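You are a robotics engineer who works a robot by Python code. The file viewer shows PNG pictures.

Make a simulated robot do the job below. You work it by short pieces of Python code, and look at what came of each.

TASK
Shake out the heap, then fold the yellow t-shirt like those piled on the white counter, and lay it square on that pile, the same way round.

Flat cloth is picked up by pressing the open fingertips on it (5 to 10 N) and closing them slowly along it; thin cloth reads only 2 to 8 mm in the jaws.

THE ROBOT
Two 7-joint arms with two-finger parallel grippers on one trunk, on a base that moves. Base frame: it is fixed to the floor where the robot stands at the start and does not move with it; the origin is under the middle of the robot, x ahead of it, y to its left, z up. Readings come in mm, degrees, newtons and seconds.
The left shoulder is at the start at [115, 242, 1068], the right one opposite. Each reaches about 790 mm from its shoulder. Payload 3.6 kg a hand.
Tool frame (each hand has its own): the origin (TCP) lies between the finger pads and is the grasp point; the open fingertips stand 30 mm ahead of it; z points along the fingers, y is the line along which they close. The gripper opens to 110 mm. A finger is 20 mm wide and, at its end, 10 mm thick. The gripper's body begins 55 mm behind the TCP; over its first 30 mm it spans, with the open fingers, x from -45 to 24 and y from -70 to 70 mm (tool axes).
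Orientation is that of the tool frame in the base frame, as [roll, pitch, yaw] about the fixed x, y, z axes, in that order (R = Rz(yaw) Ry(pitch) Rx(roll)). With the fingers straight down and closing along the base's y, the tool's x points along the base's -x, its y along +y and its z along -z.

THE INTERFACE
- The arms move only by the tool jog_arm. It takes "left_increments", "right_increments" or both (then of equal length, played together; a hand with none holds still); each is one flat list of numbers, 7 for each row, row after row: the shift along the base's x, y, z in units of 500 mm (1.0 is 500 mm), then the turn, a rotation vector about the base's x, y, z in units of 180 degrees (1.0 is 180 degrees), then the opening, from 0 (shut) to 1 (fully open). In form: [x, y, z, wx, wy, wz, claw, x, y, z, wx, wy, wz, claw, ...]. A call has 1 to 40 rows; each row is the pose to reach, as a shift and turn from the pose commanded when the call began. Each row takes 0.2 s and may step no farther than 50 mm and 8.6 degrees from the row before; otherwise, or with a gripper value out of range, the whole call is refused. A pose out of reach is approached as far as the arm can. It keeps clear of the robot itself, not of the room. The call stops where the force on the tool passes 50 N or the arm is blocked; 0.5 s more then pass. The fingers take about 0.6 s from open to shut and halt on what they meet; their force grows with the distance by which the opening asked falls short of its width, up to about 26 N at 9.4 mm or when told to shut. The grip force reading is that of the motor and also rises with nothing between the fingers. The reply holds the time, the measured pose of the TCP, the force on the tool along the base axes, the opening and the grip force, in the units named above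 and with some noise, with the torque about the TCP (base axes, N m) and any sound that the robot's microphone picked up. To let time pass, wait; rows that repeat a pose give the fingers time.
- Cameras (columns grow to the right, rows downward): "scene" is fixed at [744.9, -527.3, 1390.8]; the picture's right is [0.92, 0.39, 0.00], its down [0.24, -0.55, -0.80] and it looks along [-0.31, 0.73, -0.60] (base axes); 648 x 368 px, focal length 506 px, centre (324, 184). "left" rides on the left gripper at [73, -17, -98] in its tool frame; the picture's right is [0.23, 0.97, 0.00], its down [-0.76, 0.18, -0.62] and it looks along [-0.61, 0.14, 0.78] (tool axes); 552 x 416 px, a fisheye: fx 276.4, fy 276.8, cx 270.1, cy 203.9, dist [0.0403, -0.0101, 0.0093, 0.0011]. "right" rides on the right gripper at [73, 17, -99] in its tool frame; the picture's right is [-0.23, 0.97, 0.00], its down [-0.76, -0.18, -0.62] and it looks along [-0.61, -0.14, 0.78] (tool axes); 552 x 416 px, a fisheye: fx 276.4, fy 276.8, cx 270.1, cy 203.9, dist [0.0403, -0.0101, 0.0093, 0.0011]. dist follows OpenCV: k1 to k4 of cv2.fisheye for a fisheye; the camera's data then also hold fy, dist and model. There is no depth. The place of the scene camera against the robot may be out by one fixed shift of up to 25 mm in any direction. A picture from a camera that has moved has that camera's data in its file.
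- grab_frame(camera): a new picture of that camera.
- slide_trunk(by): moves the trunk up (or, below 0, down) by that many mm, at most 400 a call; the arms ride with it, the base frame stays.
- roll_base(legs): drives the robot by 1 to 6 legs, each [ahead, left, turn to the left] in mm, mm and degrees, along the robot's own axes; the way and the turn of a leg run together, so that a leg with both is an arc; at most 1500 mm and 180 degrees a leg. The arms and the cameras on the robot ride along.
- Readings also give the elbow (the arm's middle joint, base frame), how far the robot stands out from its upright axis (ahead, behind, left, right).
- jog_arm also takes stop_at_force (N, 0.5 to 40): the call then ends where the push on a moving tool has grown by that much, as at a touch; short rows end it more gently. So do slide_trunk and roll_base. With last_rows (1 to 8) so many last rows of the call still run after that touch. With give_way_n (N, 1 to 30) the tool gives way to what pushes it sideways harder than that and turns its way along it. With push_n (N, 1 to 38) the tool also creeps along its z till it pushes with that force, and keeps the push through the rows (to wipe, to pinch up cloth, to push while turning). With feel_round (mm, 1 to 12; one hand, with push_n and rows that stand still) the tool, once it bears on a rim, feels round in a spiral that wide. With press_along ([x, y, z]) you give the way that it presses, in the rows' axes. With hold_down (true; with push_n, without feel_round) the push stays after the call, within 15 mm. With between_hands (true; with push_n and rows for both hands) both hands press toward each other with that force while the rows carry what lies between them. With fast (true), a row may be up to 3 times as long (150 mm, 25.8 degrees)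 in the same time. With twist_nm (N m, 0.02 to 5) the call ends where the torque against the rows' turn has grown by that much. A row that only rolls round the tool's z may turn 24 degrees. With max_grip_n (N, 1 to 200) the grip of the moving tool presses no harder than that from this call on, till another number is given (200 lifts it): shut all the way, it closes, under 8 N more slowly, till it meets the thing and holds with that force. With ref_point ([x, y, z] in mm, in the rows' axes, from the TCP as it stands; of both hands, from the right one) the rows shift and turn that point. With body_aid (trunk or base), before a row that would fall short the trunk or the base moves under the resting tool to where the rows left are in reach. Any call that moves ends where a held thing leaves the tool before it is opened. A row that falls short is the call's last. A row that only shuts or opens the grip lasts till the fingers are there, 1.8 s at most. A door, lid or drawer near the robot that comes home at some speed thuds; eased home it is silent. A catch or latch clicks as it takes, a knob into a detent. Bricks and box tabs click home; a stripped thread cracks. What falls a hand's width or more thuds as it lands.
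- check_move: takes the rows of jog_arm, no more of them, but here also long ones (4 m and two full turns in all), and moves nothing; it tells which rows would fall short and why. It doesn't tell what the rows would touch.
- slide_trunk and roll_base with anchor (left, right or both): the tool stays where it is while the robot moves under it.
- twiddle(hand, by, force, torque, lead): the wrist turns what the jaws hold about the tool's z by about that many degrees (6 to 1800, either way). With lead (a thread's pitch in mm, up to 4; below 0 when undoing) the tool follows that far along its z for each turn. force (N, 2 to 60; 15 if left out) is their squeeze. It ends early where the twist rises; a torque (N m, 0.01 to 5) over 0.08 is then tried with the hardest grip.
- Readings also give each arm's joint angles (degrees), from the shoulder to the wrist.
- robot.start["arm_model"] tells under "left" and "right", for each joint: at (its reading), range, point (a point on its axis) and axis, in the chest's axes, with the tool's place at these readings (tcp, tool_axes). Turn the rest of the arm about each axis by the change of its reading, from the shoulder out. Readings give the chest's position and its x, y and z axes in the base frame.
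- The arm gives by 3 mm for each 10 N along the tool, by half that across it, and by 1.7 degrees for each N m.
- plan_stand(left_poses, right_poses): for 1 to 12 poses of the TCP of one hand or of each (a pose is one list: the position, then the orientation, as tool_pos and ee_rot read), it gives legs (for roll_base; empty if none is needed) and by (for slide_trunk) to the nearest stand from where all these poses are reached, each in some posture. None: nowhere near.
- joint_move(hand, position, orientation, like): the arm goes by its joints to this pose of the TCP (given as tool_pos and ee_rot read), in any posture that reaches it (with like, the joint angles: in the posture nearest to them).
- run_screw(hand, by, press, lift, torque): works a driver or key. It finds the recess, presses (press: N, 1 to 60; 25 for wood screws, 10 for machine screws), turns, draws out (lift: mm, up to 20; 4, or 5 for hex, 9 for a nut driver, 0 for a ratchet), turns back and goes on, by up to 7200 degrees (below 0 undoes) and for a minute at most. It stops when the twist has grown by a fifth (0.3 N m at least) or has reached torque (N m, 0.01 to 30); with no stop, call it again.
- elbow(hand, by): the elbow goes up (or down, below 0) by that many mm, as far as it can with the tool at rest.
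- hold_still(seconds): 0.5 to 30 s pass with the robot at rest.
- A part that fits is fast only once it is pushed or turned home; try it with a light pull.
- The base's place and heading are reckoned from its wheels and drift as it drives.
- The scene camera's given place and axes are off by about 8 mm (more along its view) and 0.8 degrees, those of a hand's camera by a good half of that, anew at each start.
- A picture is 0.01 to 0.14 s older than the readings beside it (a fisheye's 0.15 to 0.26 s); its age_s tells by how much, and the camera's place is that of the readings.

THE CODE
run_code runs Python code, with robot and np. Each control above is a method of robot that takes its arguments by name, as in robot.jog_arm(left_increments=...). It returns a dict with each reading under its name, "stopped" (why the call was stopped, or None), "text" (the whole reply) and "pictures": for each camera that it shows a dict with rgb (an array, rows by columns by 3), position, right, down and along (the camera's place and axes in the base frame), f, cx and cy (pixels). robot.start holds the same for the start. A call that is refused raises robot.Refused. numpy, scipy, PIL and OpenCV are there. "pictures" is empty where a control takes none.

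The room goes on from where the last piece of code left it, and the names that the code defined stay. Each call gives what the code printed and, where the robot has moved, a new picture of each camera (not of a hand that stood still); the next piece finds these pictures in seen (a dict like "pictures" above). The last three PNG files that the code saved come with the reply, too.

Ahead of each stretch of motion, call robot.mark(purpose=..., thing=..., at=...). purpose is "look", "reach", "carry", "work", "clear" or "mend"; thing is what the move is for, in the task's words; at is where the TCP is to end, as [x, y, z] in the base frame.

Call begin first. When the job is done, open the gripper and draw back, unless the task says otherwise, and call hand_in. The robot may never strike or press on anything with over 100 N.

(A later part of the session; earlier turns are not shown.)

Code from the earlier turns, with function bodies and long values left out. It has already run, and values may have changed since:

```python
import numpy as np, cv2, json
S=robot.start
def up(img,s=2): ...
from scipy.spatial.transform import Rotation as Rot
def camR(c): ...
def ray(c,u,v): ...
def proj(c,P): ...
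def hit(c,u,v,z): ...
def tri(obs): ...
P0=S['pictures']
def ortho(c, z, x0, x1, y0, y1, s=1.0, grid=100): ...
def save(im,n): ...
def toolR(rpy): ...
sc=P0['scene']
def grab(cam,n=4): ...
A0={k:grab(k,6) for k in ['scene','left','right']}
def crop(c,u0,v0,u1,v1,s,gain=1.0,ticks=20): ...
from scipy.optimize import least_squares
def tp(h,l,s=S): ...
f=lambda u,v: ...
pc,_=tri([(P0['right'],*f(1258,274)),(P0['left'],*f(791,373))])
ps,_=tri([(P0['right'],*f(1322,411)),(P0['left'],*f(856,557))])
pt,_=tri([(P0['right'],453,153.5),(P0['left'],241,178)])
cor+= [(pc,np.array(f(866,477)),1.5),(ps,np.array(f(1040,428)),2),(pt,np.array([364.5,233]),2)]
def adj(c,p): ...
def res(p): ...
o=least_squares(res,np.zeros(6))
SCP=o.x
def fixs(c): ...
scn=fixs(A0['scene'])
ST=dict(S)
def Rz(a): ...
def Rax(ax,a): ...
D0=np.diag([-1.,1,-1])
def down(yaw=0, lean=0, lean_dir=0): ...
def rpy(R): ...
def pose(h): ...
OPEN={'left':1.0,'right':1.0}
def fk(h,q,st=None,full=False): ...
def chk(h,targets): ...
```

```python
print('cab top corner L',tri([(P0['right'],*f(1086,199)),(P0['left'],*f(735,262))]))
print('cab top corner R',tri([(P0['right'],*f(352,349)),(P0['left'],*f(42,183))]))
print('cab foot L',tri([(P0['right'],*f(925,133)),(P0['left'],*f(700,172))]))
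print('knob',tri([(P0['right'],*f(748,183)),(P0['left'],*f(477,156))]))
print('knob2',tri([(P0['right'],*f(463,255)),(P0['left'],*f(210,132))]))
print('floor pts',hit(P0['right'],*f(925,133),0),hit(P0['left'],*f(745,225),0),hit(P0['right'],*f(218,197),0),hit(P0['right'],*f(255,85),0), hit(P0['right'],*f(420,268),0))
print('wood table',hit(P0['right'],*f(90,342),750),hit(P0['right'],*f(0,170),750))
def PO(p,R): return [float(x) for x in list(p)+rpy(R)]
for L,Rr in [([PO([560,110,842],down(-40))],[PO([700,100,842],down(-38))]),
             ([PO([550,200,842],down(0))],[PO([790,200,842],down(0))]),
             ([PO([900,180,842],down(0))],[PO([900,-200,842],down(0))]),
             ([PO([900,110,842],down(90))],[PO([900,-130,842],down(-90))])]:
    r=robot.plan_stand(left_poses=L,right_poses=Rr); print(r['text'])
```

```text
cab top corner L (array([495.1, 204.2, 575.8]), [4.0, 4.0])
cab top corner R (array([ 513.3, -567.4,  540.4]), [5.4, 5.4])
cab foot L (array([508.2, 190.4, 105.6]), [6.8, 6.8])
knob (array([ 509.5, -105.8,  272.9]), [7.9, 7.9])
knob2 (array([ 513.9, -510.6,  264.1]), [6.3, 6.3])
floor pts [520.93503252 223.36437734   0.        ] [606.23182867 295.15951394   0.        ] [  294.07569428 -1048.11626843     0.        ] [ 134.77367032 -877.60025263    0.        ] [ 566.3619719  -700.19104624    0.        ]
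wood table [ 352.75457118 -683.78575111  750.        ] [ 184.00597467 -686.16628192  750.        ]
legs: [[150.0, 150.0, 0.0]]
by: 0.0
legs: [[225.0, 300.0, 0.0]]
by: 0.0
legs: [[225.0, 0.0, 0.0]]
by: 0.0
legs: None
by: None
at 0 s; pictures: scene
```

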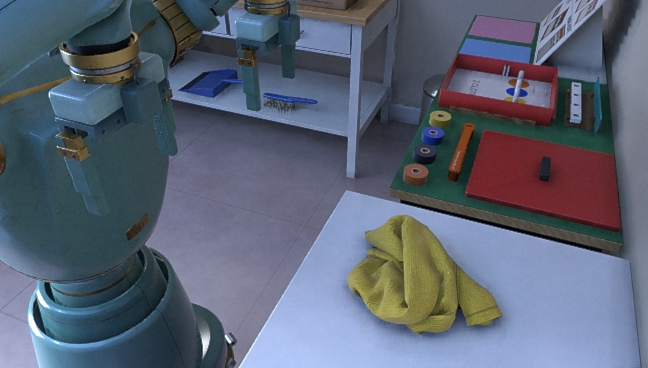

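```python
for uv in [(236,338),(226,345),(200,305),(165,215),(196,320)]:
    print(uv,[hit(scn,*uv,z).round(0).tolist() for z in (50,150,250,500,800)])
LIM={h:np.array(S['arm_model'][h]['range']) for h in OPEN}
def fake(bx,by,hd=0,th=15.53,dz=0):
    C=Rz(hd)@Rax([0,1,0],th)
    c=np.array([bx,by,725.5+dz])+C@np.array([0,0,361.]) 
    return {'chest axes':C.T,'chest position':c}
def ik(h,p,R,q0,st,w=0.02):
    lo,hi=LIM[h][:,0]+3,LIM[h][:,1]-3
    def r(q):
        P,RR=fk(h,q,st)
        return np.concatenate([P-p,Rot.from_matrix(RR@R.T).as_rotvec()*200,w*(q-q0)])
    o=least_squares(r,np.clip(q0,lo+.01,hi-.01),bounds=(lo,hi),max_nfev=40)
    return o.x,np.linalg.norm(o.fun[:3]),np.degrees(np.linalg.norm(o.fun[3:6])/200)
def simpath(h,wps,st,q=None,verbose=True):
    q=np.array(ST[h+'_joint angles'] if q is None else q,float); p0,R0=fk(h,q,st)
    for p,R in wps:
        p=np.array(p,float); rv=Rot.from_matrix(R@R0.T).as_rotvec()
        n=int(max(np.linalg.norm(p-p0)/60,np.degrees(np.linalg.norm(rv))/15,1))+1; me=ma=0
        for i in range(1,n+1):
            q,e,a=ik(h,p0+(p-p0)*i/n,Rot.from_rotvec(rv*i/n).as_matrix()@R0,q,st); me=max(me,e);ma=max(ma,a)
        if verbose: print(h[0],p,'err %.0f %.0f'%(me,ma),q.round(0),'elb',fk(h,q,st,True)[2][3].round(0))
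        p0,R0=p,R
    return q
st=fake(180,-30)
q=simpath('right',[([650,0,980],down(-38)),([700,100,842],down(-38)),([620,-60,1250],down(-90,30,0)),([520,-160,1200],down(-90,30,0)),([700,-160,950],down(-90,0,0)),([905,-160,850],down(-90,15,0))],st)
q=simpath('left',[([560,200,1070],down(45,45,-90)),([600,50,1050],down(90,90,-90)),([520,80,1200],down(90,30,0)),([700,80,950],down(90,0,0)),([905,80,850],down(90,15,0))],st)
q=simpath('left',[([560,200,1070],down(-45,45,-90)),([600,50,1050],down(-90,90,-90)),([520,80,1200],down(-90,30,0)),([700,80,950],down(-90,0,0)),([905,80,850],down(-90,15,0))],st)
```

```text
(236, 338) [[100.0, 310.0, 50.0], [147.0, 249.0, 150.0], [195.0, 187.0, 250.0], [314.0, 34.0, 500.0], [458.0, -150.0, 800.0]]
(226, 345) [[84.0, 275.0, 50.0], [133.0, 216.0, 150.0], [182.0, 158.0, 250.0], [304.0, 11.0, 500.0], [451.0, -165.0, 800.0]]
(200, 305) [[-81.0, 380.0, 50.0], [-20.0, 314.0, 150.0], [41.0, 247.0, 250.0], [194.0, 81.0, 500.0], [378.0, -119.0, 800.0]]
(165, 215) [[-484.0, 730.0, 50.0], [-393.0, 637.0, 150.0], [-302.0, 545.0, 250.0], [-74.0, 313.0, 500.0], [200.0, 36.0, 800.0]]
(196, 320) [[-58.0, 322.0, 50.0], [1.0, 259.0, 150.0], [61.0, 197.0, 250.0], [209.0, 42.0, 500.0], [388.0, -145.0, 800.0]]
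r [650.   0. 980.] err 0 0 [ 118.    7.  -86.   92. -117.  117.  -95.] elb [ 601. -283. 1137.]
r [700. 100. 842.] err 0 0 [ 103.  -14.  -94.   59. -123.  104. -101.] elb [ 590. -167. 1053.]
r [ 620.  -60. 1250.] err 0 0 [ 151.   15.  -76.   90. -126.  137.  -62.] elb [ 506. -323. 1295.]
r [ 520. -160. 1200.] err 0 0 [ 149.   34.  -64.  122. -119.  145.  -51.] elb [ 486. -425. 1264.]
r [ 700. -160.  950.] err 0 0 [ 110.   33.  -83.  101. -126.  122.  -63.] elb [ 572. -416. 1095.]
r [ 905. -160.  850.] err 0 0 [ 100.   11.  -84.   48. -134.   92.  -81.] elb [ 606. -305. 1040.]
l [ 560.  200. 1070.] err 4 1 [  74.   73.  -24.  128.  161. -101.  137.] elb [ 395.  507. 1038.]
l [ 600.   50. 1050.] err 0 0 [ 54.  52. -32. 130. 139. -48. 148.] elb [443. 447. 922.]
l [ 520.   80. 1200.] err 48 28 [167.  46. -98. 118. 158. -94. 169.] elb [ 413.  414. 1277.]
l [700.  80. 950.] err 40 23 [ 150.   16. -137.  100.  153.  -71.  163.] elb [ 529.  277. 1266.]
l [905.  80. 850.] err 0 0 [ 118.    2. -136.   45.  143.  -67.  142.] elb [ 605.  200. 1114.]
l [ 560.  200. 1070.] err 3 1 [  74.   73.  -24.  128.  161. -101.   47.] elb [ 395.  507. 1038.]
l [ 600.   50. 1050.] err 0 0 [ 42.  27. -10. 130. 128. -78.  -7.] elb [446. 351. 831.]
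l [ 520.   80. 1200.] err 5 2 [ 167.   35.  -85.  122.  161. -115.   38.] elb [ 423.  368. 1308.]
l [700.  80. 950.] err 0 0 [ 121.   29.  -97.  100.  138. -108.   14.] elb [ 572.  340. 1140.]
l [905.  80. 850.] err 0 0 [103.   8. -93.  45. 107. -88. -26.] elb [ 608.  228. 1054.]
at 0 s; pictures: none, as the robot has not moved
```

```python
def upd(r,pr=True):
    global ST,LAST
    LAST=r
    for k,v in r.items():
        if k not in('pictures','text'): ST[k]=v
    if pr:
        print('t',r.get('time'),'stopped:',r.get('stopped'))
        for h in('left','right'):
            if h+'_tool_pos' in r: print(' ',h,r[h+'_tool_pos'],r[h+'_ee_rot'],'F',r.get(h+'_ft_force'),'w',r[h+'_grip_width'],r[h+'_grasp_force'],'q',np.round(r[h+'_joint angles']).tolist(),'elb',np.round(r[h+'_elbow']).tolist())
        ex=[l for l in r['text'].split('\n') if not l.startswith(('left_','right_','time','chest axes','stands','trunk travel'))]
        print('  ',' | '.join(ex))
    return r
robot.mark(purpose='reach',thing='yellow t-shirt',at=[542,-189,1094])
upd(robot.roll_base(legs=[[168,-20,0]]))
B1={k:grab(k,4) for k in ['left','right']}
save(ortho(B1['right'],837,500,900,-600,-150,2.4,50),'a')
save(ortho(B1['left'],830,500,900,-150,300,2.4,50),'b')
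```

```text
t 3.0 stopped: None
  left [560.3, 108.5, 1073.3] [-179.9, 0.5, -179.7] F [0.1, 0.3, 0.1] w 110.0 0.1 q [145.0, 37.0, -95.0, 119.0, 163.0, -112.0, 118.0] elb [490.0, 389.0, 1237.0]
  right [542.4, -186.6, 1094.0] [-179.7, -0.1, -179.1] F [-0.5, 0.5, 0.1] w 110.0 0.0 q [137.0, 45.0, -80.0, 122.0, -101.0, 131.0, -144.0] elb [492.0, -458.0, 1199.0]
   robot x, y, heading: [167.3, -22.0, -0.1] | chest position: [266.4, -18.9, 1073.3]
at 3 s; pictures: scene, right, left, a.png, b.png
```

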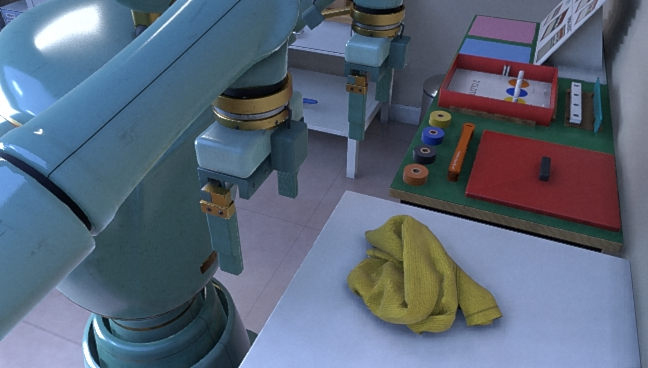

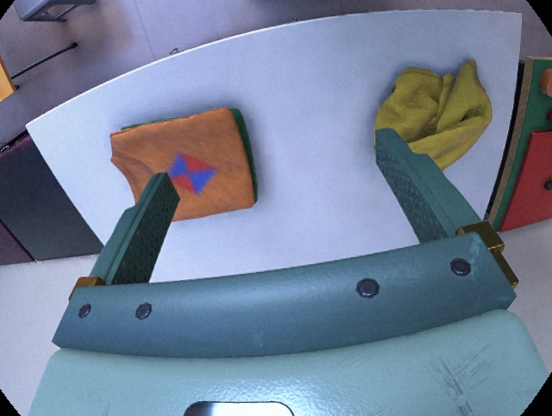

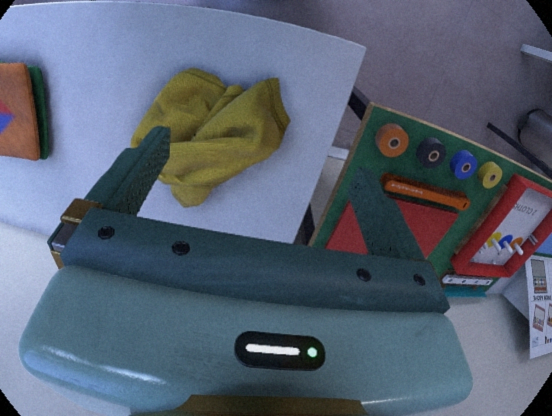

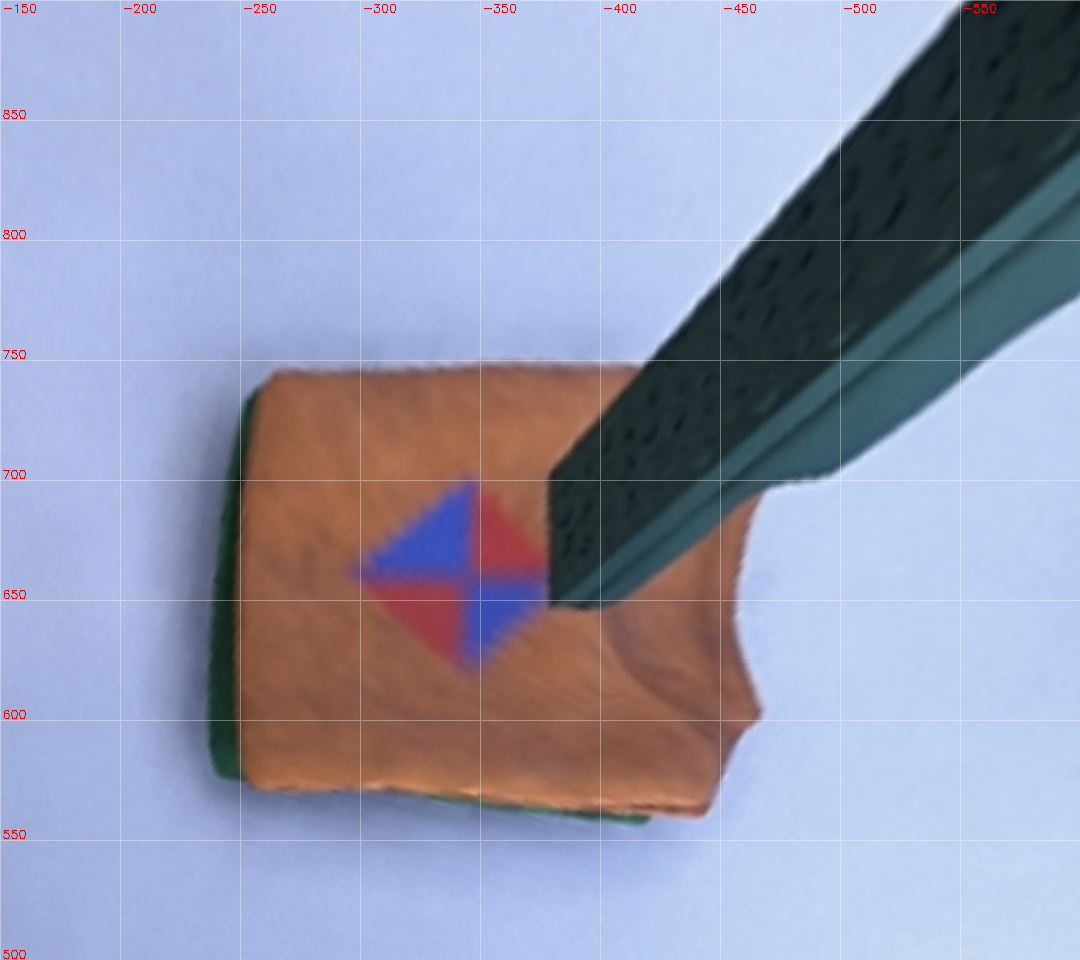

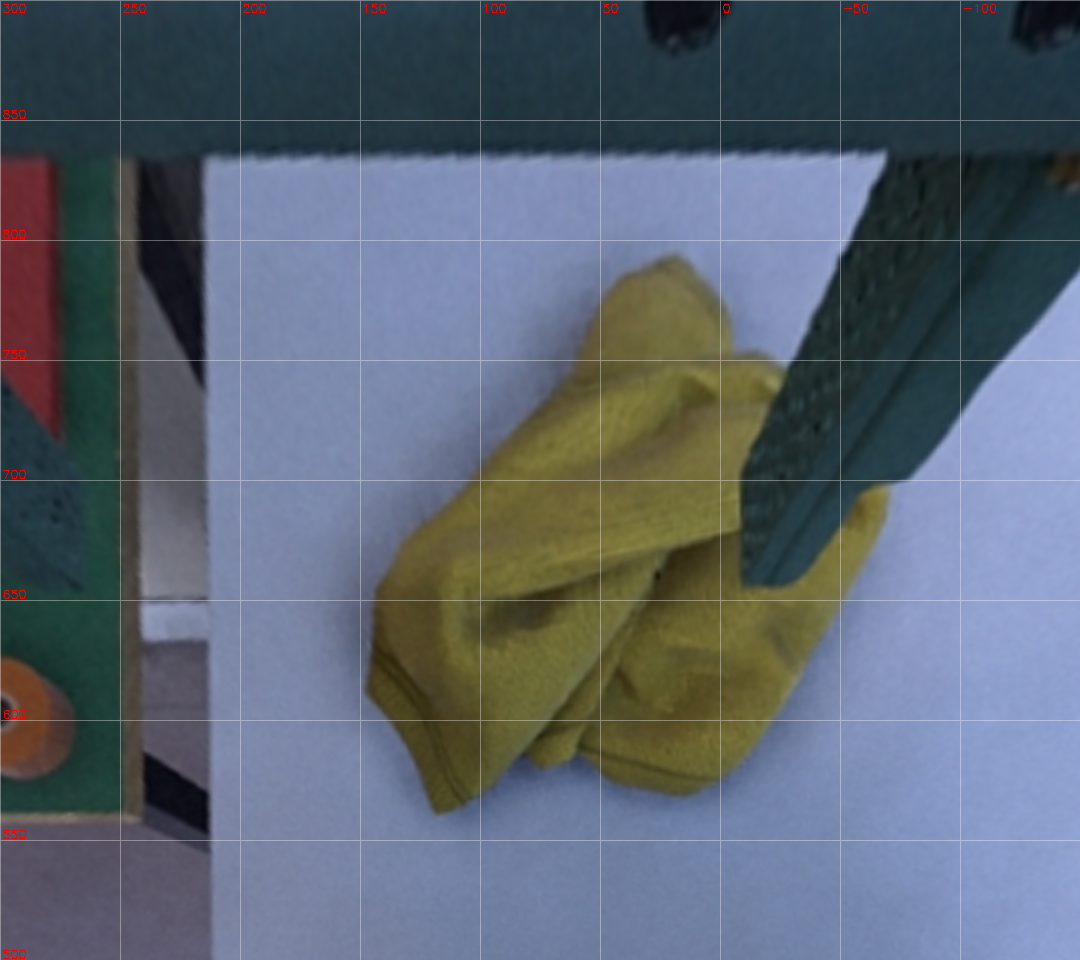

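```python
B1={k:grab(k,10) for k in ['left','right']}
def enh(im,lo=1,hi=99.5):
    g=im.astype(float); m=(g[...,0]>g[...,2]*1.3)&(g[...,1]>g[...,2]*1.3)
    L=g[...,:2].mean(-1); a,b=np.percentile(L[m],[lo,hi]); a*=.8
    return np.clip((g-a*.6)/(b-a*.6)*255,0,255).astype(np.uint8)
save(enh(crop(B1['left'],125,55,305,215,6)),'a')
save(enh(crop(B1['right'],365,50,505,180,7)),'b')
print(tri([(B1['left'],278,78),(B1['right'],472,59),(A0['left'],241,178),(A0['right'],453,153.5)]))
print(tri([(B1['left'],290,122),(A0['left'],253.5,207)]))
print(tri([(B1['left'],186,207),(scn,502,315)]))
print(tri([(B1['left'],364,47),(B1['right'],521,13),(A0['left'],*f(791,373)),(A0['right'],*f(1258,274))]))
```

```text
(array([560.9, 120.4, 808.2]), [5.1, 2.9, 2.3, 4.0])
(array([627.1, 152.4, 795.9]), [2.0, 2.0])
(array([798.8,  18.6, 819.5]), [3.4, 3.4])
(array([486.1, 219.2, 807. ]), [9.1, 4.1, 1.1, 5.9])
at 3 s; pictures: a.png, b.png
```

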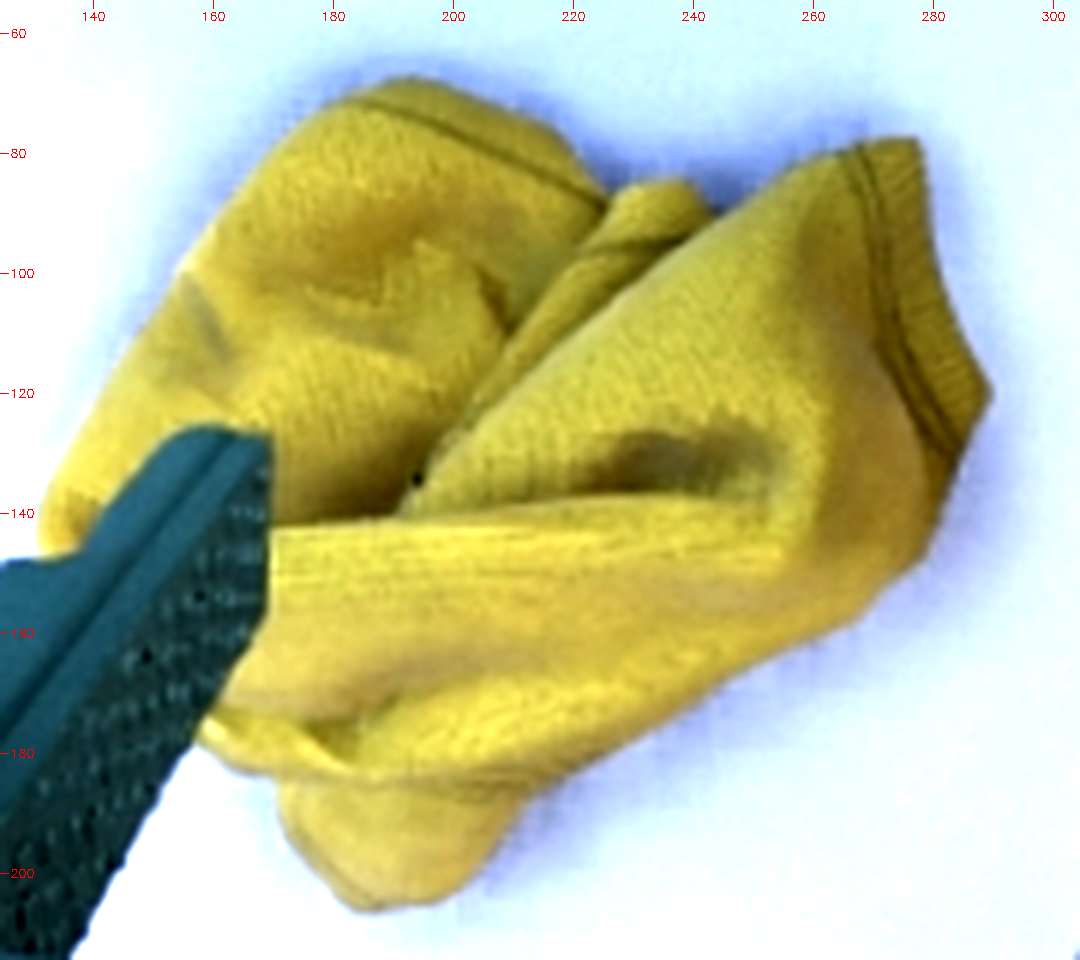

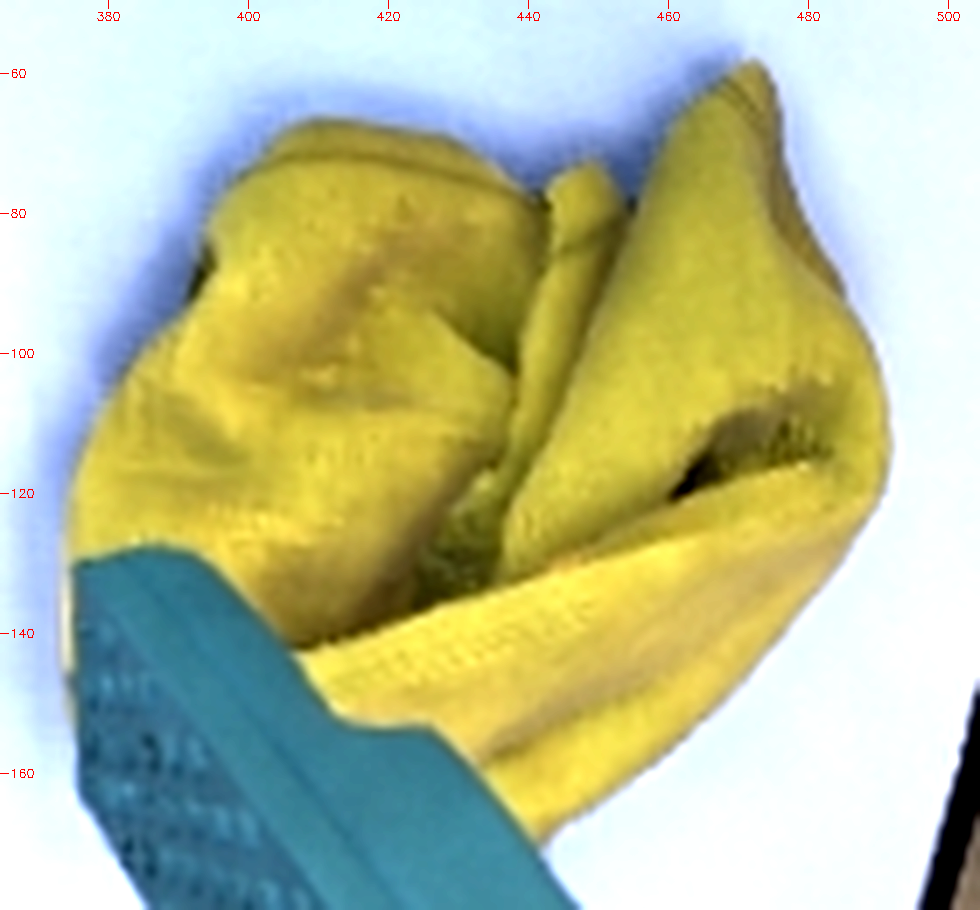

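```python
from scipy.interpolate import PchipInterpolator
from scipy.spatial.transform import Slerp
CMD={}
def cur(h):
    p,R=pose(h)
    if h in CMD and np.linalg.norm(CMD[h][0]-p)<2.5 and np.degrees(Rot.from_matrix(CMD[h][1]@R.T).magnitude())<1.2: return CMD[h]
    return p,R
def build(W,step=45,ang=8,ease=True,hold=0):
    # W: {hand:[(p,R,open),...]} equal lengths; None keeps the former value
    n=len(next(iter(W.values()))); K={}
    for h,ws in W.items():
        p,R=cur(h); k=[(p,R,OPEN[h])]
        for w in ws:
            k.append((k[-1][0] if w[0] is None else np.array(w[0],float),k[-1][1] if w[1] is None else w[1],k[-1][2] if w[2] is None else w[2]))
        K[h]=k
    seg=[max(max(np.linalg.norm(k[i+1][0]-k[i][0])/step,np.degrees(Rot.from_matrix(k[i+1][1]@k[i][1].T).magnitude())/ang,0.3) for k in K.values()) for i in range(n)]
    T=np.concatenate([[0],np.cumsum(seg)]); tt=np.linspace(0,T[-1],600); F={}; d=np.zeros(599)
    for h,k in K.items():
        fp=PchipInterpolator(T,np.array([x[0] for x in k])); fr=Slerp(T,Rot.from_matrix([x[1] for x in k])); F[h]=(fp,fr,np.array([x[2] for x in k]))
        rr=fr(tt); d=np.maximum(d,np.maximum(np.linalg.norm(np.diff(fp(tt),axis=0),axis=1)/step,np.degrees((rr[1:]*rr[:-1].inv()).magnitude())/ang))
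    d=np.maximum(d,1e-3*T[-1]/600); s=np.concatenate([[0],np.cumsum(d)])
    N=max(1,int(np.ceil(s[-1]+(1 if ease and s[-1]>1 else 0)))); w=np.ones(N)
    if ease and N>2: w[0]=w[-1]=.5
    ts=np.interp(np.cumsum(w)/w.sum()*s[-1],s,tt); ts=np.clip(np.concatenate([ts,[T[-1]]*hold]),0,T[-1])
    return {h:[(fp(t),fr(t).as_matrix(),float(np.interp(t,T,op))) for t in ts] for h,(fp,fr,op) in F.items()}
def torows(h,L):
    p0,R0=cur(h); o=[]
    for p,R,g in L: o+=list((p-p0)/500)+list(Rot.from_matrix(R@R0.T).as_rotvec()/np.pi)+[min(1,max(0,g))]
    return [float(x) for x in o]
def play(P,check=False,pr=True,**kw):
    N=len(next(iter(P.values())))
    if check:
        print(N,'rows:',robot.check_move(**{h+'_increments':torows(h,L[::-1][::(N+39)//40][::-1]) for h,L in P.items()})['text']); return
    for i in range(0,N,40):
        r=robot.jog_arm(**{h+'_increments':torows(h,L[i:i+40]) for h,L in P.items()},**kw)
        upd(r,pr and (i+40>=N or r['stopped']))
        for h,L in P.items():
            e=L[min(i+40,N)-1]; CMD[h]=(e[0],e[1]); OPEN[h]=e[2]
        if r['stopped']: break
    return r
def mv(left=None,right=None,step=45,ang=8,hold=0,ease=True,check=False,**kw):
    W={h:w for h,w in(('left',left),('right',right)) if w}
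    return play(build(W,step,ang,ease,hold),check,**kw)
Lw=[([550,230,1090],down(-45,20,-90),None),([560,310,1110],down(-90,40,-90),0.7)]
Rw=[([640,-60,1020],down(-22),None),([687,112,905],down(-42),0.5)]
mv(Lw,Rw,check=True)
```

```text
14 rows: left hand would fall short: row 6, 7, 8, 9, 10, 11, 12, 13, 14 (row 6: joint 5 at its end (1 is at the shoulder); short by 15.0 mm and 7.0 degrees; another posture of the arm reaches the last pose; with body_aid the robot looks for a place from which the rows are in reach)
at 3 s; pictures: scene
```

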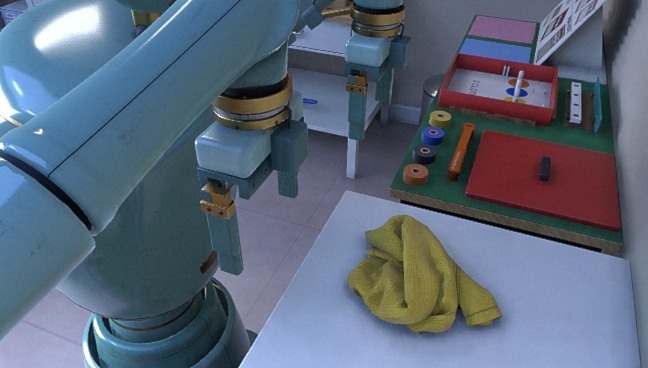

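```python
def cm(h,wps):
    p0,R0=cur(h); rows=[]
    for p,R in wps: rows+=list((np.array(p)-p0)/500)+list(Rot.from_matrix(R@R0.T).as_rotvec()/np.pi)+[1.0]
    return robot.check_move(**{h+'_increments':[float(x) for x in rows]})['text'][:260]
for p,R in [([560,310,1100],down(-90,0,-90)),([650,310,1100],down(-90,20,-90)),([650,310,1100],down(-90,40,-90)),([680,310,1050],down(-90,40,-90)),([600,330,1080],down(-70,30,-45)),([600,330,1080],down(-60,45,-60)),([600,330,1080],down(-45,45,-45))]:
    print(p,np.round(rpy(R)),cm('left',[(p,R)]))
    print('    then',cm('left',[(p,R),([620,60,1080],down(-90,90,-90))]))
    print('    then',cm('left',[(p,R),([620,60,1080],down(-60,80,-60))]))
```

```text
[560, 310, 1100] [-180.    0.   90.] left hand would fall short: row 1 (row 1: joint 5 at its end (1 is at the shoulder); short by 171.0 mm and 77.0 degrees; another posture of the arm reaches the last pose; with body_aid the robot looks for a place from which the rows are in reach)
    then left hand would fall short: row 1, 2 (row 1: joint 5 at its end (1 is at the shoulder); short by 171.0 mm and 77.0 degrees; another posture of the arm reaches the last pose; with body_aid the robot looks for a place from which the rows are in reach)
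    then left hand would fall short: row 1, 2 (row 1: joint 5 at its end (1 is at the shoulder); short by 171.0 mm and 77.0 degrees; another posture of the arm reaches the last pose; with body_aid the robot looks for a place from which the rows are in reach)
[650, 310, 1100] [-180.   20.   90.] left hand would fall short: row 1 (row 1: joint 5 at its end (1 is at the shoulder); short by 39.0 mm and 17.0 degrees; another posture of the arm reaches the last pose; with body_aid the robot looks for a place from which the rows are in reach)
    then left hand would fall short: row 1, 2 (row 1: joint 5 at its end (1 is at the shoulder); short by 39.0 mm and 17.0 degrees; another posture of the arm reaches the last pose; with body_aid the robot looks for a place from which the rows are in reach)
    then left hand would fall short: row 1, 2 (row 1: joint 5 at its end (1 is at the shoulder); short by 39.0 mm and 17.0 degrees; another posture of the arm reaches the last pose; with body_aid the robot looks for a place from which the rows are in reach)
[650, 310, 1100] [-180.   40.   90.] left hand would fall short: row 1 (row 1: joint 5 at its end (1 is at the shoulder); short by 36.0 mm and 16.0 degrees; another posture of the arm reaches the last pose; with body_aid the robot looks for a place from which the rows are in reach)
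    then left hand would fall short: row 1, 2 (row 1: joint 5 at its end (1 is at the shoulder); short by 36.0 mm and 16.0 degrees; another posture of the arm reaches the last pose; with body_aid the robot looks for a place from which the rows are in reach)
    then left hand would fall short: row 1, 2 (row 1: joint 5 at its end (1 is at the shoulder); short by 36.0 mm and 16.0 degrees; another posture of the arm reaches the last pose; with body_aid the robot looks for a place from which the rows are in reach)
[680, 310, 1050] [-180.   40.   90.] left hand would fall short: row 1 (row 1: joint 5 at its end (1 is at the shoulder); short by 5.0 mm and 2.0 degrees; another posture of the arm reaches the last pose; with body_aid the robot looks for a place from which the rows are in reach)
    then left hand would fall short: row 1 (row 1: joint 5 at its end (1 is at the shoulder); short by 5.0 mm and 2.0 degrees; another posture of the arm reaches the last pose; with body_aid the robot looks for a place from which the rows are in reach)
    then left hand would fall short: row 1 (row 1: joint 5 at its end (1 is at the shoulder); short by 5.0 mm and 2.0 degrees; another posture of the arm reaches the last pose; with body_aid the robot looks for a place from which the rows are in reach)
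[600, 330, 1080] [166.  27. 107.] every row is in reach
    then every row is in reach
    then every row is in reach
[600, 330, 1080] [-180.   45.  120.] every row is in reach
    then every row is in reach
    then every row is in reach
[600, 330, 1080] [180.  45. 135.] every row is in reach
    then every row is in reach
    then every row is in reach
at 3 s; pictures: scene
```

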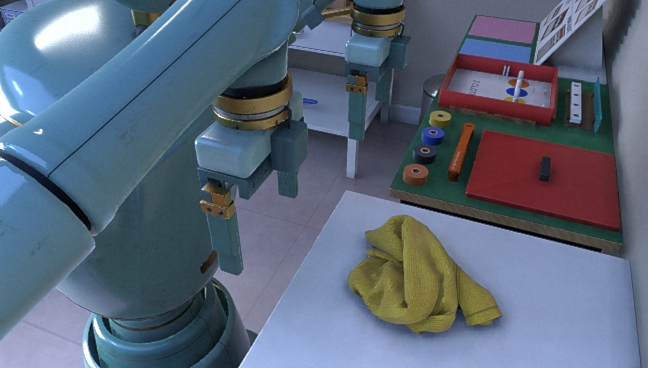

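```python
seq=[([600,330,1080],down(-60,45,-60)),([620,60,1080],down(-90,90,-90)),([620,110,1250],down(-90,30,0)),([520,110,1150],down(-90,30,0)),([700,110,950],down(-90,0,0)),([905,100,850],down(-90,15,0)),([820,215,842],down(0)),([820,50,950],down(0)),([820,-80,842],down(0,15,0)),([510,-165,842],down(0)),([510,-75,842],down(0)),([500,50,842],down(-90)),([700,50,1000],down(-90)),([910,50,860],down(-90,15,0)),([710,50,842],down(-90))]
for i in range(1,len(seq)+1):
    t=cm('left',seq[:i]); 
print(t)
print(cm('left',seq[:8])); print(cm('left',seq[:2]+seq[9:]))
q=simpath('left',seq,ST)
print()
q0,e,a=ik('left',np.array(seq[0][0]),seq[0][1],np.array([120,50,-70,110,-110,110,-60.]),ST); print(q0,e,a)
q=simpath('left',seq,ST,q0)
```

```text
left hand would fall short: row 10, 11, 12, 13, 14 (row 10: the arm would meet the other arm; short by 79.0 mm and 4.0 degrees; another posture of the arm reaches the last pose; with body_aid the robot looks for a place from which the rows are in reach)
every row is in reach
left hand would fall short: row 3, 4 (row 3: the arm would meet the other arm; short by 47.0 mm and 17.0 degrees; another posture of the arm reaches the last pose; with body_aid the robot looks for a place from which the rows are in reach)
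l [ 600.  330. 1080.] err 0 0 [126.  93. -80. 117. 155. -93.  -2.] elb [ 294.  536. 1078.]
l [ 620.   60. 1080.] err 0 0 [ 82.  59. -60. 123. 161. -38. -52.] elb [ 456.  478. 1009.]
l [ 620.  110. 1250.] err 0 0 [ 164.   31.  -95.   98.  156. -119.   17.] elb [ 430.  362. 1308.]
l [ 520.  110. 1150.] err 0 0 [ 167.   39.  -91.  130.  155. -107.   34.] elb [ 407.  398. 1296.]
l [700. 110. 950.] err 0 0 [ 125.   31. -103.   98.  138. -103.    7.] elb [ 552.  359. 1155.]
l [905. 100. 850.] err 0 0 [105.   6. -99.  38. 113. -85. -32.] elb [ 597.  227. 1060.]
l [820. 215. 842.] err 0 0 [ 114.   28. -115.   65.  132.  -89.   60.] elb [ 570.  345. 1099.]
l [820.  50. 950.] err 0 0 [ 122.    4. -112.   50.  148. -104.   74.] elb [ 587.  221. 1149.]
l [820. -80. 842.] err 0 0 [ 113.  -13. -118.   46.  125.  -78.   80.] elb [ 582.  129. 1091.]
l [ 510. -165.  842.] err 0 0 [ 126.  -20. -111.   94.  130.  -73.  126.] elb [ 554.   92. 1158.]
l [510. -75. 842.] err 0 0 [ 129.   -6. -114.  114.  122.  -68.  129.] elb [ 571.  167. 1179.]
l [500.  50. 842.] err 0 0 [ 119.   21. -110.  136.  112.  -84.   47.] elb [ 578.  312. 1127.]
l [ 700.   50. 1000.] err 0 0 [ 129.   20. -100.   90.  147. -108.   12.] elb [ 563.  305. 1185.]
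l [910.  50. 860.] err 0 0 [104. -10. -99.  14. 117. -87. -40.] elb [ 586.  141. 1057.]
l [710.  50. 842.] err 0 0 [ 115.   19. -109.   91.  124.  -88.    5.] elb [ 585.  300. 1108.]

[ 167.           87.02408788 -121.72489725  141.         -108.44896557
   71.05790636 -169.        ] 84.3887346613427 31.620597335701934
l [ 600.  330. 1080.] err 84 32 [ 167.   87. -122.  141. -108.   71. -169.] elb [ 315.  533. 1097.]
l [ 620.   60. 1080.] err 70 28 [ 139.   57. -128.  123. -133.  -41. -110.] elb [ 451.  472. 1159.]
l [ 620.  110. 1250.] err 46 27 [ 161.   22.  -92.   79. -161. -161.   45.] elb [ 452.  315. 1316.]
l [ 520.  110. 1150.] err 47 19 [ 139.   31.  -56.  126. -161. -161.   89.] elb [ 507.  363. 1239.]
l [700. 110. 950.] err 70 33 [ 122.    5. -111.   45. -161. -161.   21.] elb [ 587.  225. 1147.]
l [905. 100. 850.] err 68 28 [ 104.   -2. -144.    5. -161.  -96.  -64.] elb [ 595.  198. 1038.]
l [820. 215. 842.] err 21 28 [ 104.    4. -144.    5. -161. -124.   42.] elb [ 596.  230. 1038.]
l [820.  50. 950.] err 21 17 [ 115.  -15. -144.    5. -161. -130.   65.] elb [ 581.  127. 1096.]
l [820. -80. 842.] err 35 31 [ 105.  -20. -144.    5. -161. -104.   51.] elb [ 572.  102. 1044.]
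l [ 510. -165.  842.] err 50 31 [ 156.  -20. -135.  111. -161.  -24.   40.] elb [ 483.   98. 1275.]
l [510. -75. 842.] err 35 17 [ 163.  -20. -139.  121. -161.  -21.   36.] elb [ 459.   99. 1297.]
l [500.  50. 842.] err 20 11 [ 167.  -20. -144.  140. -161.   -3.  -68.] elb [ 442.  101. 1310.]
l [ 700.   50. 1000.] err 81 20 [ 149.   -3. -144.   66. -161. -104.  -24.] elb [ 526.  189. 1264.]
l [910.  50. 860.] err 38 29 [ 105.   -6. -144.    5. -161.  -95.  -60.] elb [ 592.  175. 1044.]
l [710.  50. 842.] err 66 26 [ 103.  -19. -144.    5. -161. -135.  -17.] elb [ 572.  106. 1031.]
at 3 s; pictures: scene
```

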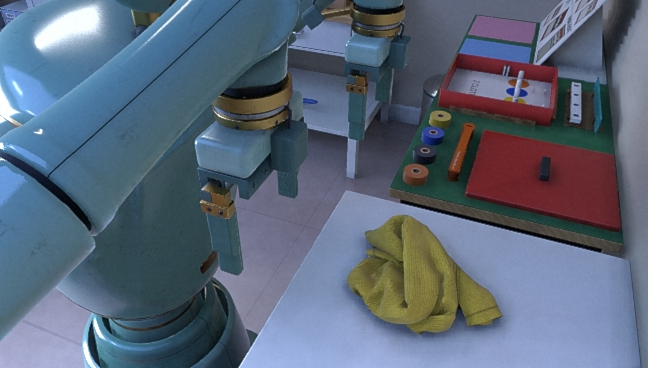

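```python
Lw=[([585,250,1078],down(-35,27,-55),None),([600,330,1080],down(-60,45,-60),0.7)]
Rw=[([630,-70,1030],down(-20),None),([687,112,905],down(-42),0.5)]
mv(Lw,Rw,check=True)
robot.mark(purpose='reach',thing='yellow t-shirt',at=[687,112,905])
mv(Lw,Rw)
def tips(c,h,im,s,p=None,R=None,w=None,col=(255,0,0)):
    if p is None: p,R=pose(h)
    w=ST[h+'_grip_width'] if w is None else w
    for sy in(-1,1):
        q=[p+R@np.array([dx,sy*(w/2+dy),30]) for dx,dy in((-10,0),(10,0),(10,10),(-10,10))]
        cv2.polylines(im,[((proj(c,np.array(q))+.5)*s).astype(np.int32)],True,col,1)
    return im
C={k:grab(k,4) for k in ['left','right']}
im=up(C['right']['rgb'],2.5); tips(C['right'],'right',im,2.5); tips(C['right'],'right',im,2.5,np.array([687,112,838.]),down(-42),col=(0,255,0)); save(im,'a')
save(ortho(C['right'],815,560,820,-20,240,3.5,50),'b')
```

```text
12 rows: every row is in reach
t 6.8 stopped: None
  left [599.4, 329.8, 1080.4] [-179.9, 45.1, 120.2] F [-0.4, 0.1, 0.1] w 76.3 0.1 q [118.0, 93.0, -73.0, 117.0, 155.0, -93.0, -2.0] elb [292.0, 536.0, 1079.0]
  right [686.9, 111.6, 904.7] [180.0, 0.2, 137.9] F [0.2, 0.2, 0.1] w 55.0 0.1 q [110.0, -13.0, -91.0, 61.0, -120.0, 110.0, -99.0] elb [582.0, -158.0, 1092.0]
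   left joints allow a turn about the tool's z of: [170.0, -170.0] | right joints allow a turn about the tool's z of: [290.0, -70.0] | robot x, y, heading: [167.3, -22.0, -0.1] | chest position: [266.9, -18.9, 1072.8]
at 7 s; pictures: scene, right, left, a.png, b.png
```

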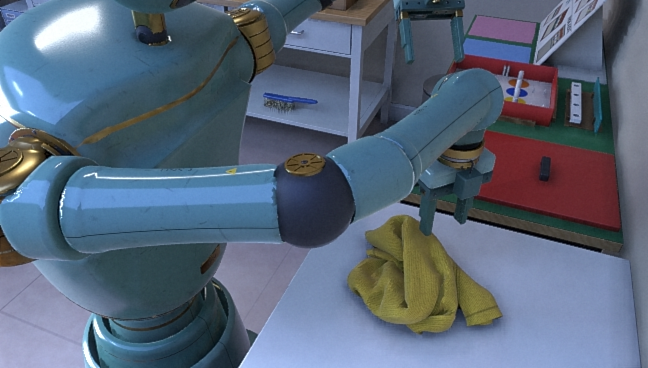

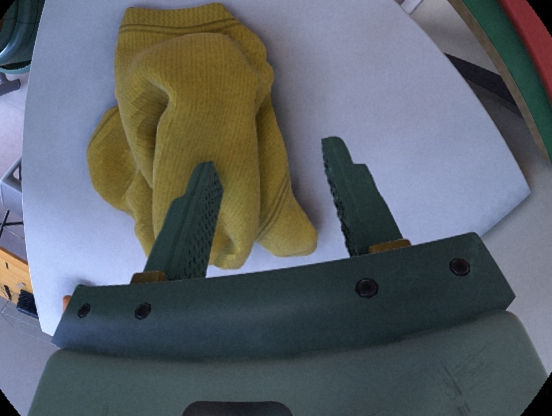

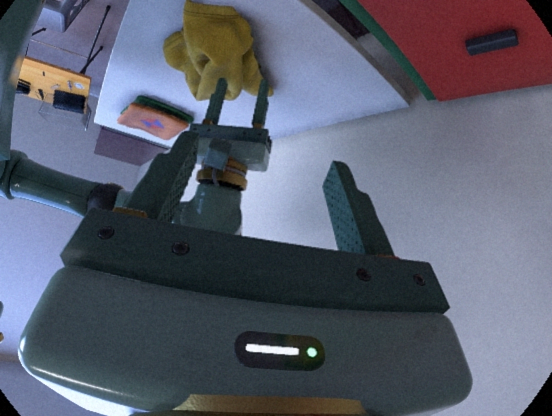

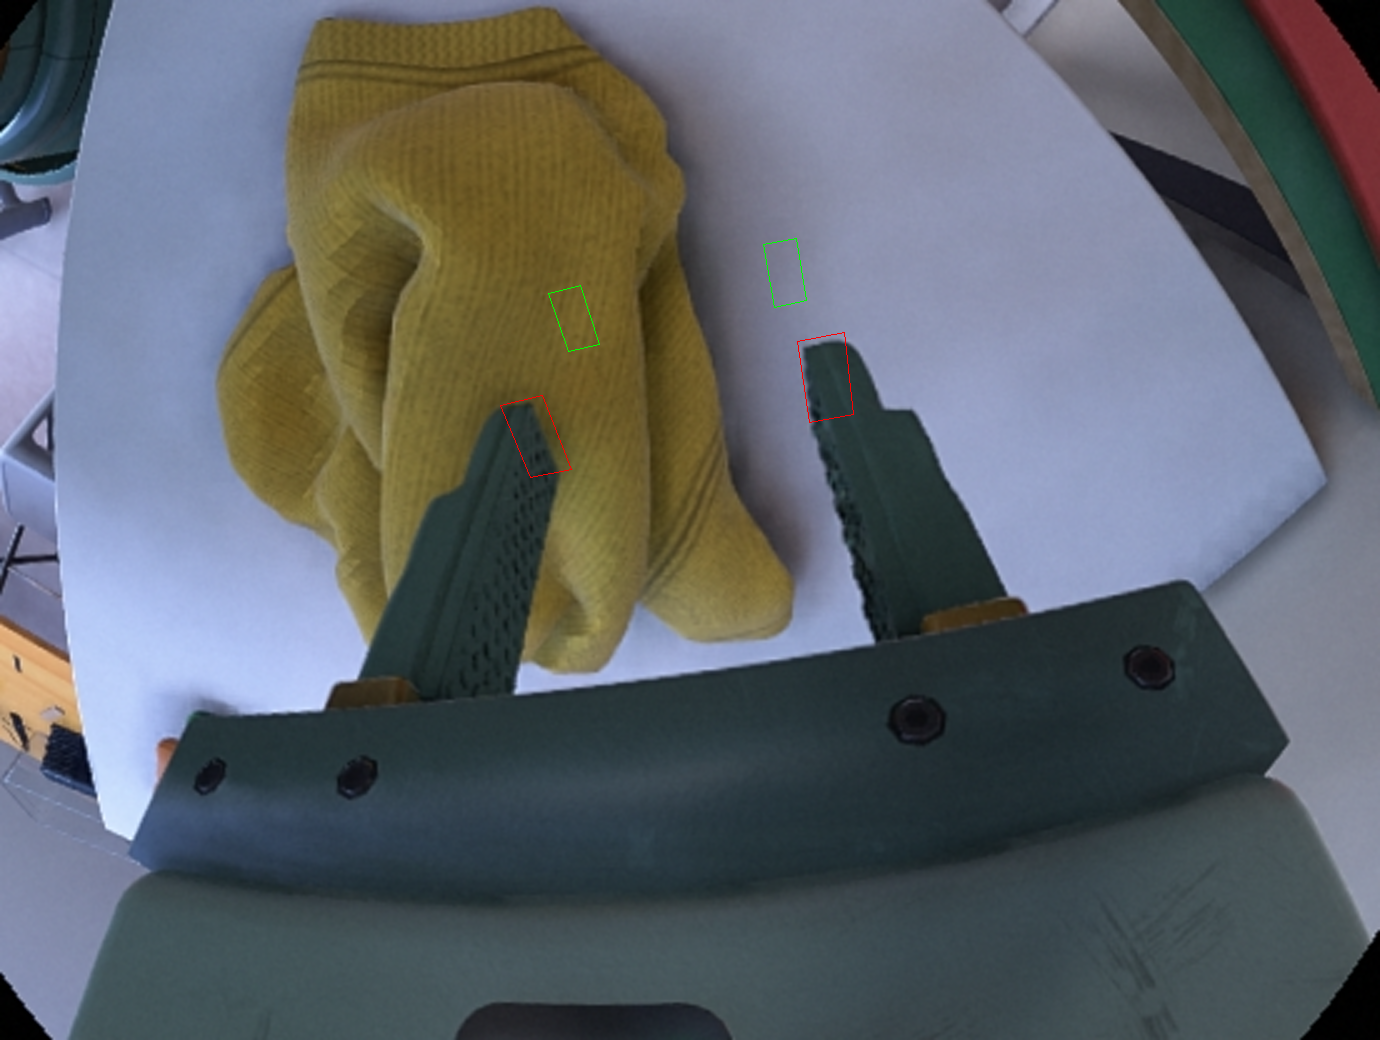

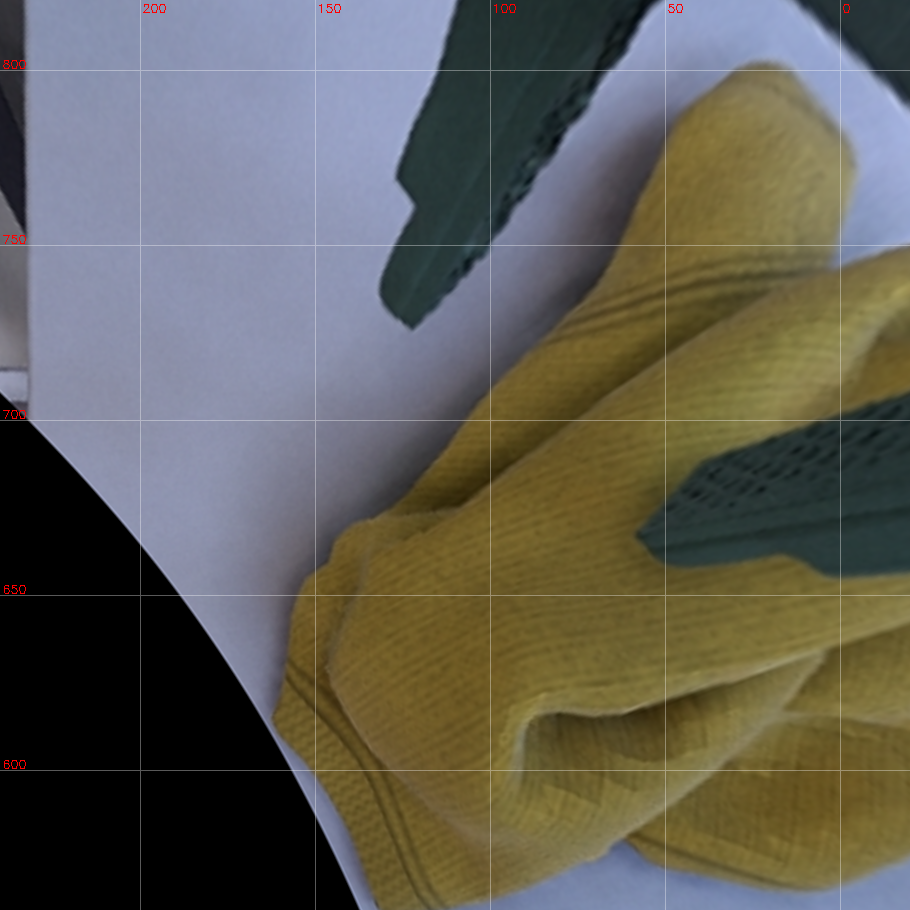

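```python
C={k:grab(k,10) for k in ['left','right']}
save(enh(crop(C['left'],155,0,285,110,8)),'a')
save(enh(crop(C['right'],170,0,330,200,5)),'b')
print('HPS A',tri([(C['right'],221,3.5),(B1['left'],290,120)]),tri([(C['right'],221,3.5),(B1['left'],290,120),(A0['left'],253.5,207)]))
print('col B',tri([(C['right'],127,7),(B1['left'],278,78)]))
print('stitch',tri([(C['right'],234,18),(B1['left'],284,131)]))
```

```text
HPS A (array([616.4, 156.5, 811.6]), [5.9, 5.9]) (array([616.5, 154.1, 808.8]), [8.2, 4.1, 5.0])
col B (array([561.9, 125.9, 816.2]), [6.2, 6.2])
stitch (array([630.1, 152.4, 820.4]), [7.1, 7.1])
at 7 s; pictures: a.png, b.png
```

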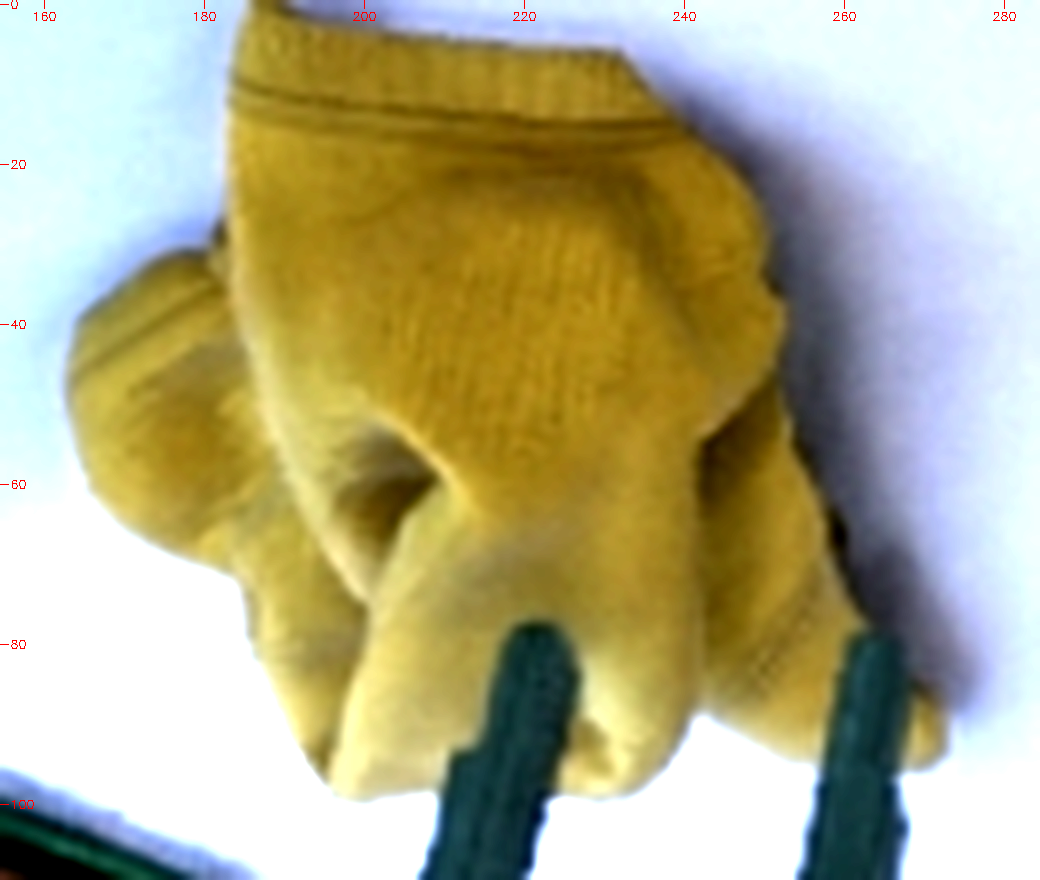

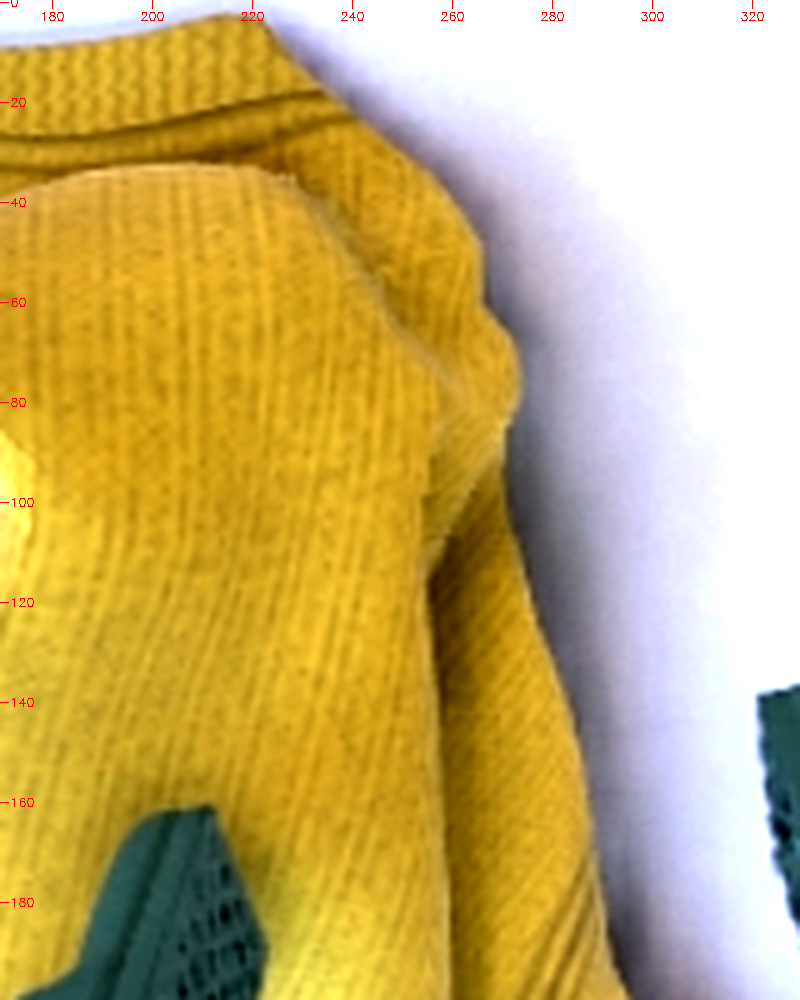

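```python
for n,a,b in [('hps',(232,6.5),(221,3.5)),('st',(238,14.5),(234,18)),('b1',(249,24),(265,48)),('notch',(250,35),(266,60)),('b2',(252.5,39),(273,73)),('pleat',(242,55),(255,113)),('colB',(185.5,-1),(127,7)),('hump',(211,59),(175,103))]:
    print(n,tri([(C['left'],*a),(C['right'],*b)]),hit(C['right'],*b,812).round(0))
scc=fixs(grab('scene',4))
im=up(scc['rgb'],3); tips(scc,'right',im,3); tips(scc,'left',im,3); save(im[:1000,900:1800],'a')
```

```text
hps (array([616.7, 163.1, 823.1]), [0.9, 0.9]) [614. 162. 812.]
st (array([628.9, 160. , 827.3]), [1.2, 1.2]) [626. 158. 812.]
b1 (array([653.1, 153.5, 824.4]), [0.6, 0.6]) [654. 152. 812.]
notch (array([658.4, 150.4, 839.2]), [1.2, 1.2]) [659. 146. 812.]
b2 (array([666. , 146.2, 839.2]), [1.0, 1.0]) [669. 141. 812.]
pleat (array([668. , 124.4, 855.9]), [0.4, 0.4]) [675. 110. 812.]
colB (array([562.6, 133.2, 822.5]), [0.4, 0.4]) [558. 131. 812.]
hump (array([629. , 116.4, 880.9]), [0.1, 0.1]) [621.  85. 812.]
at 7 s; pictures: a.png
```

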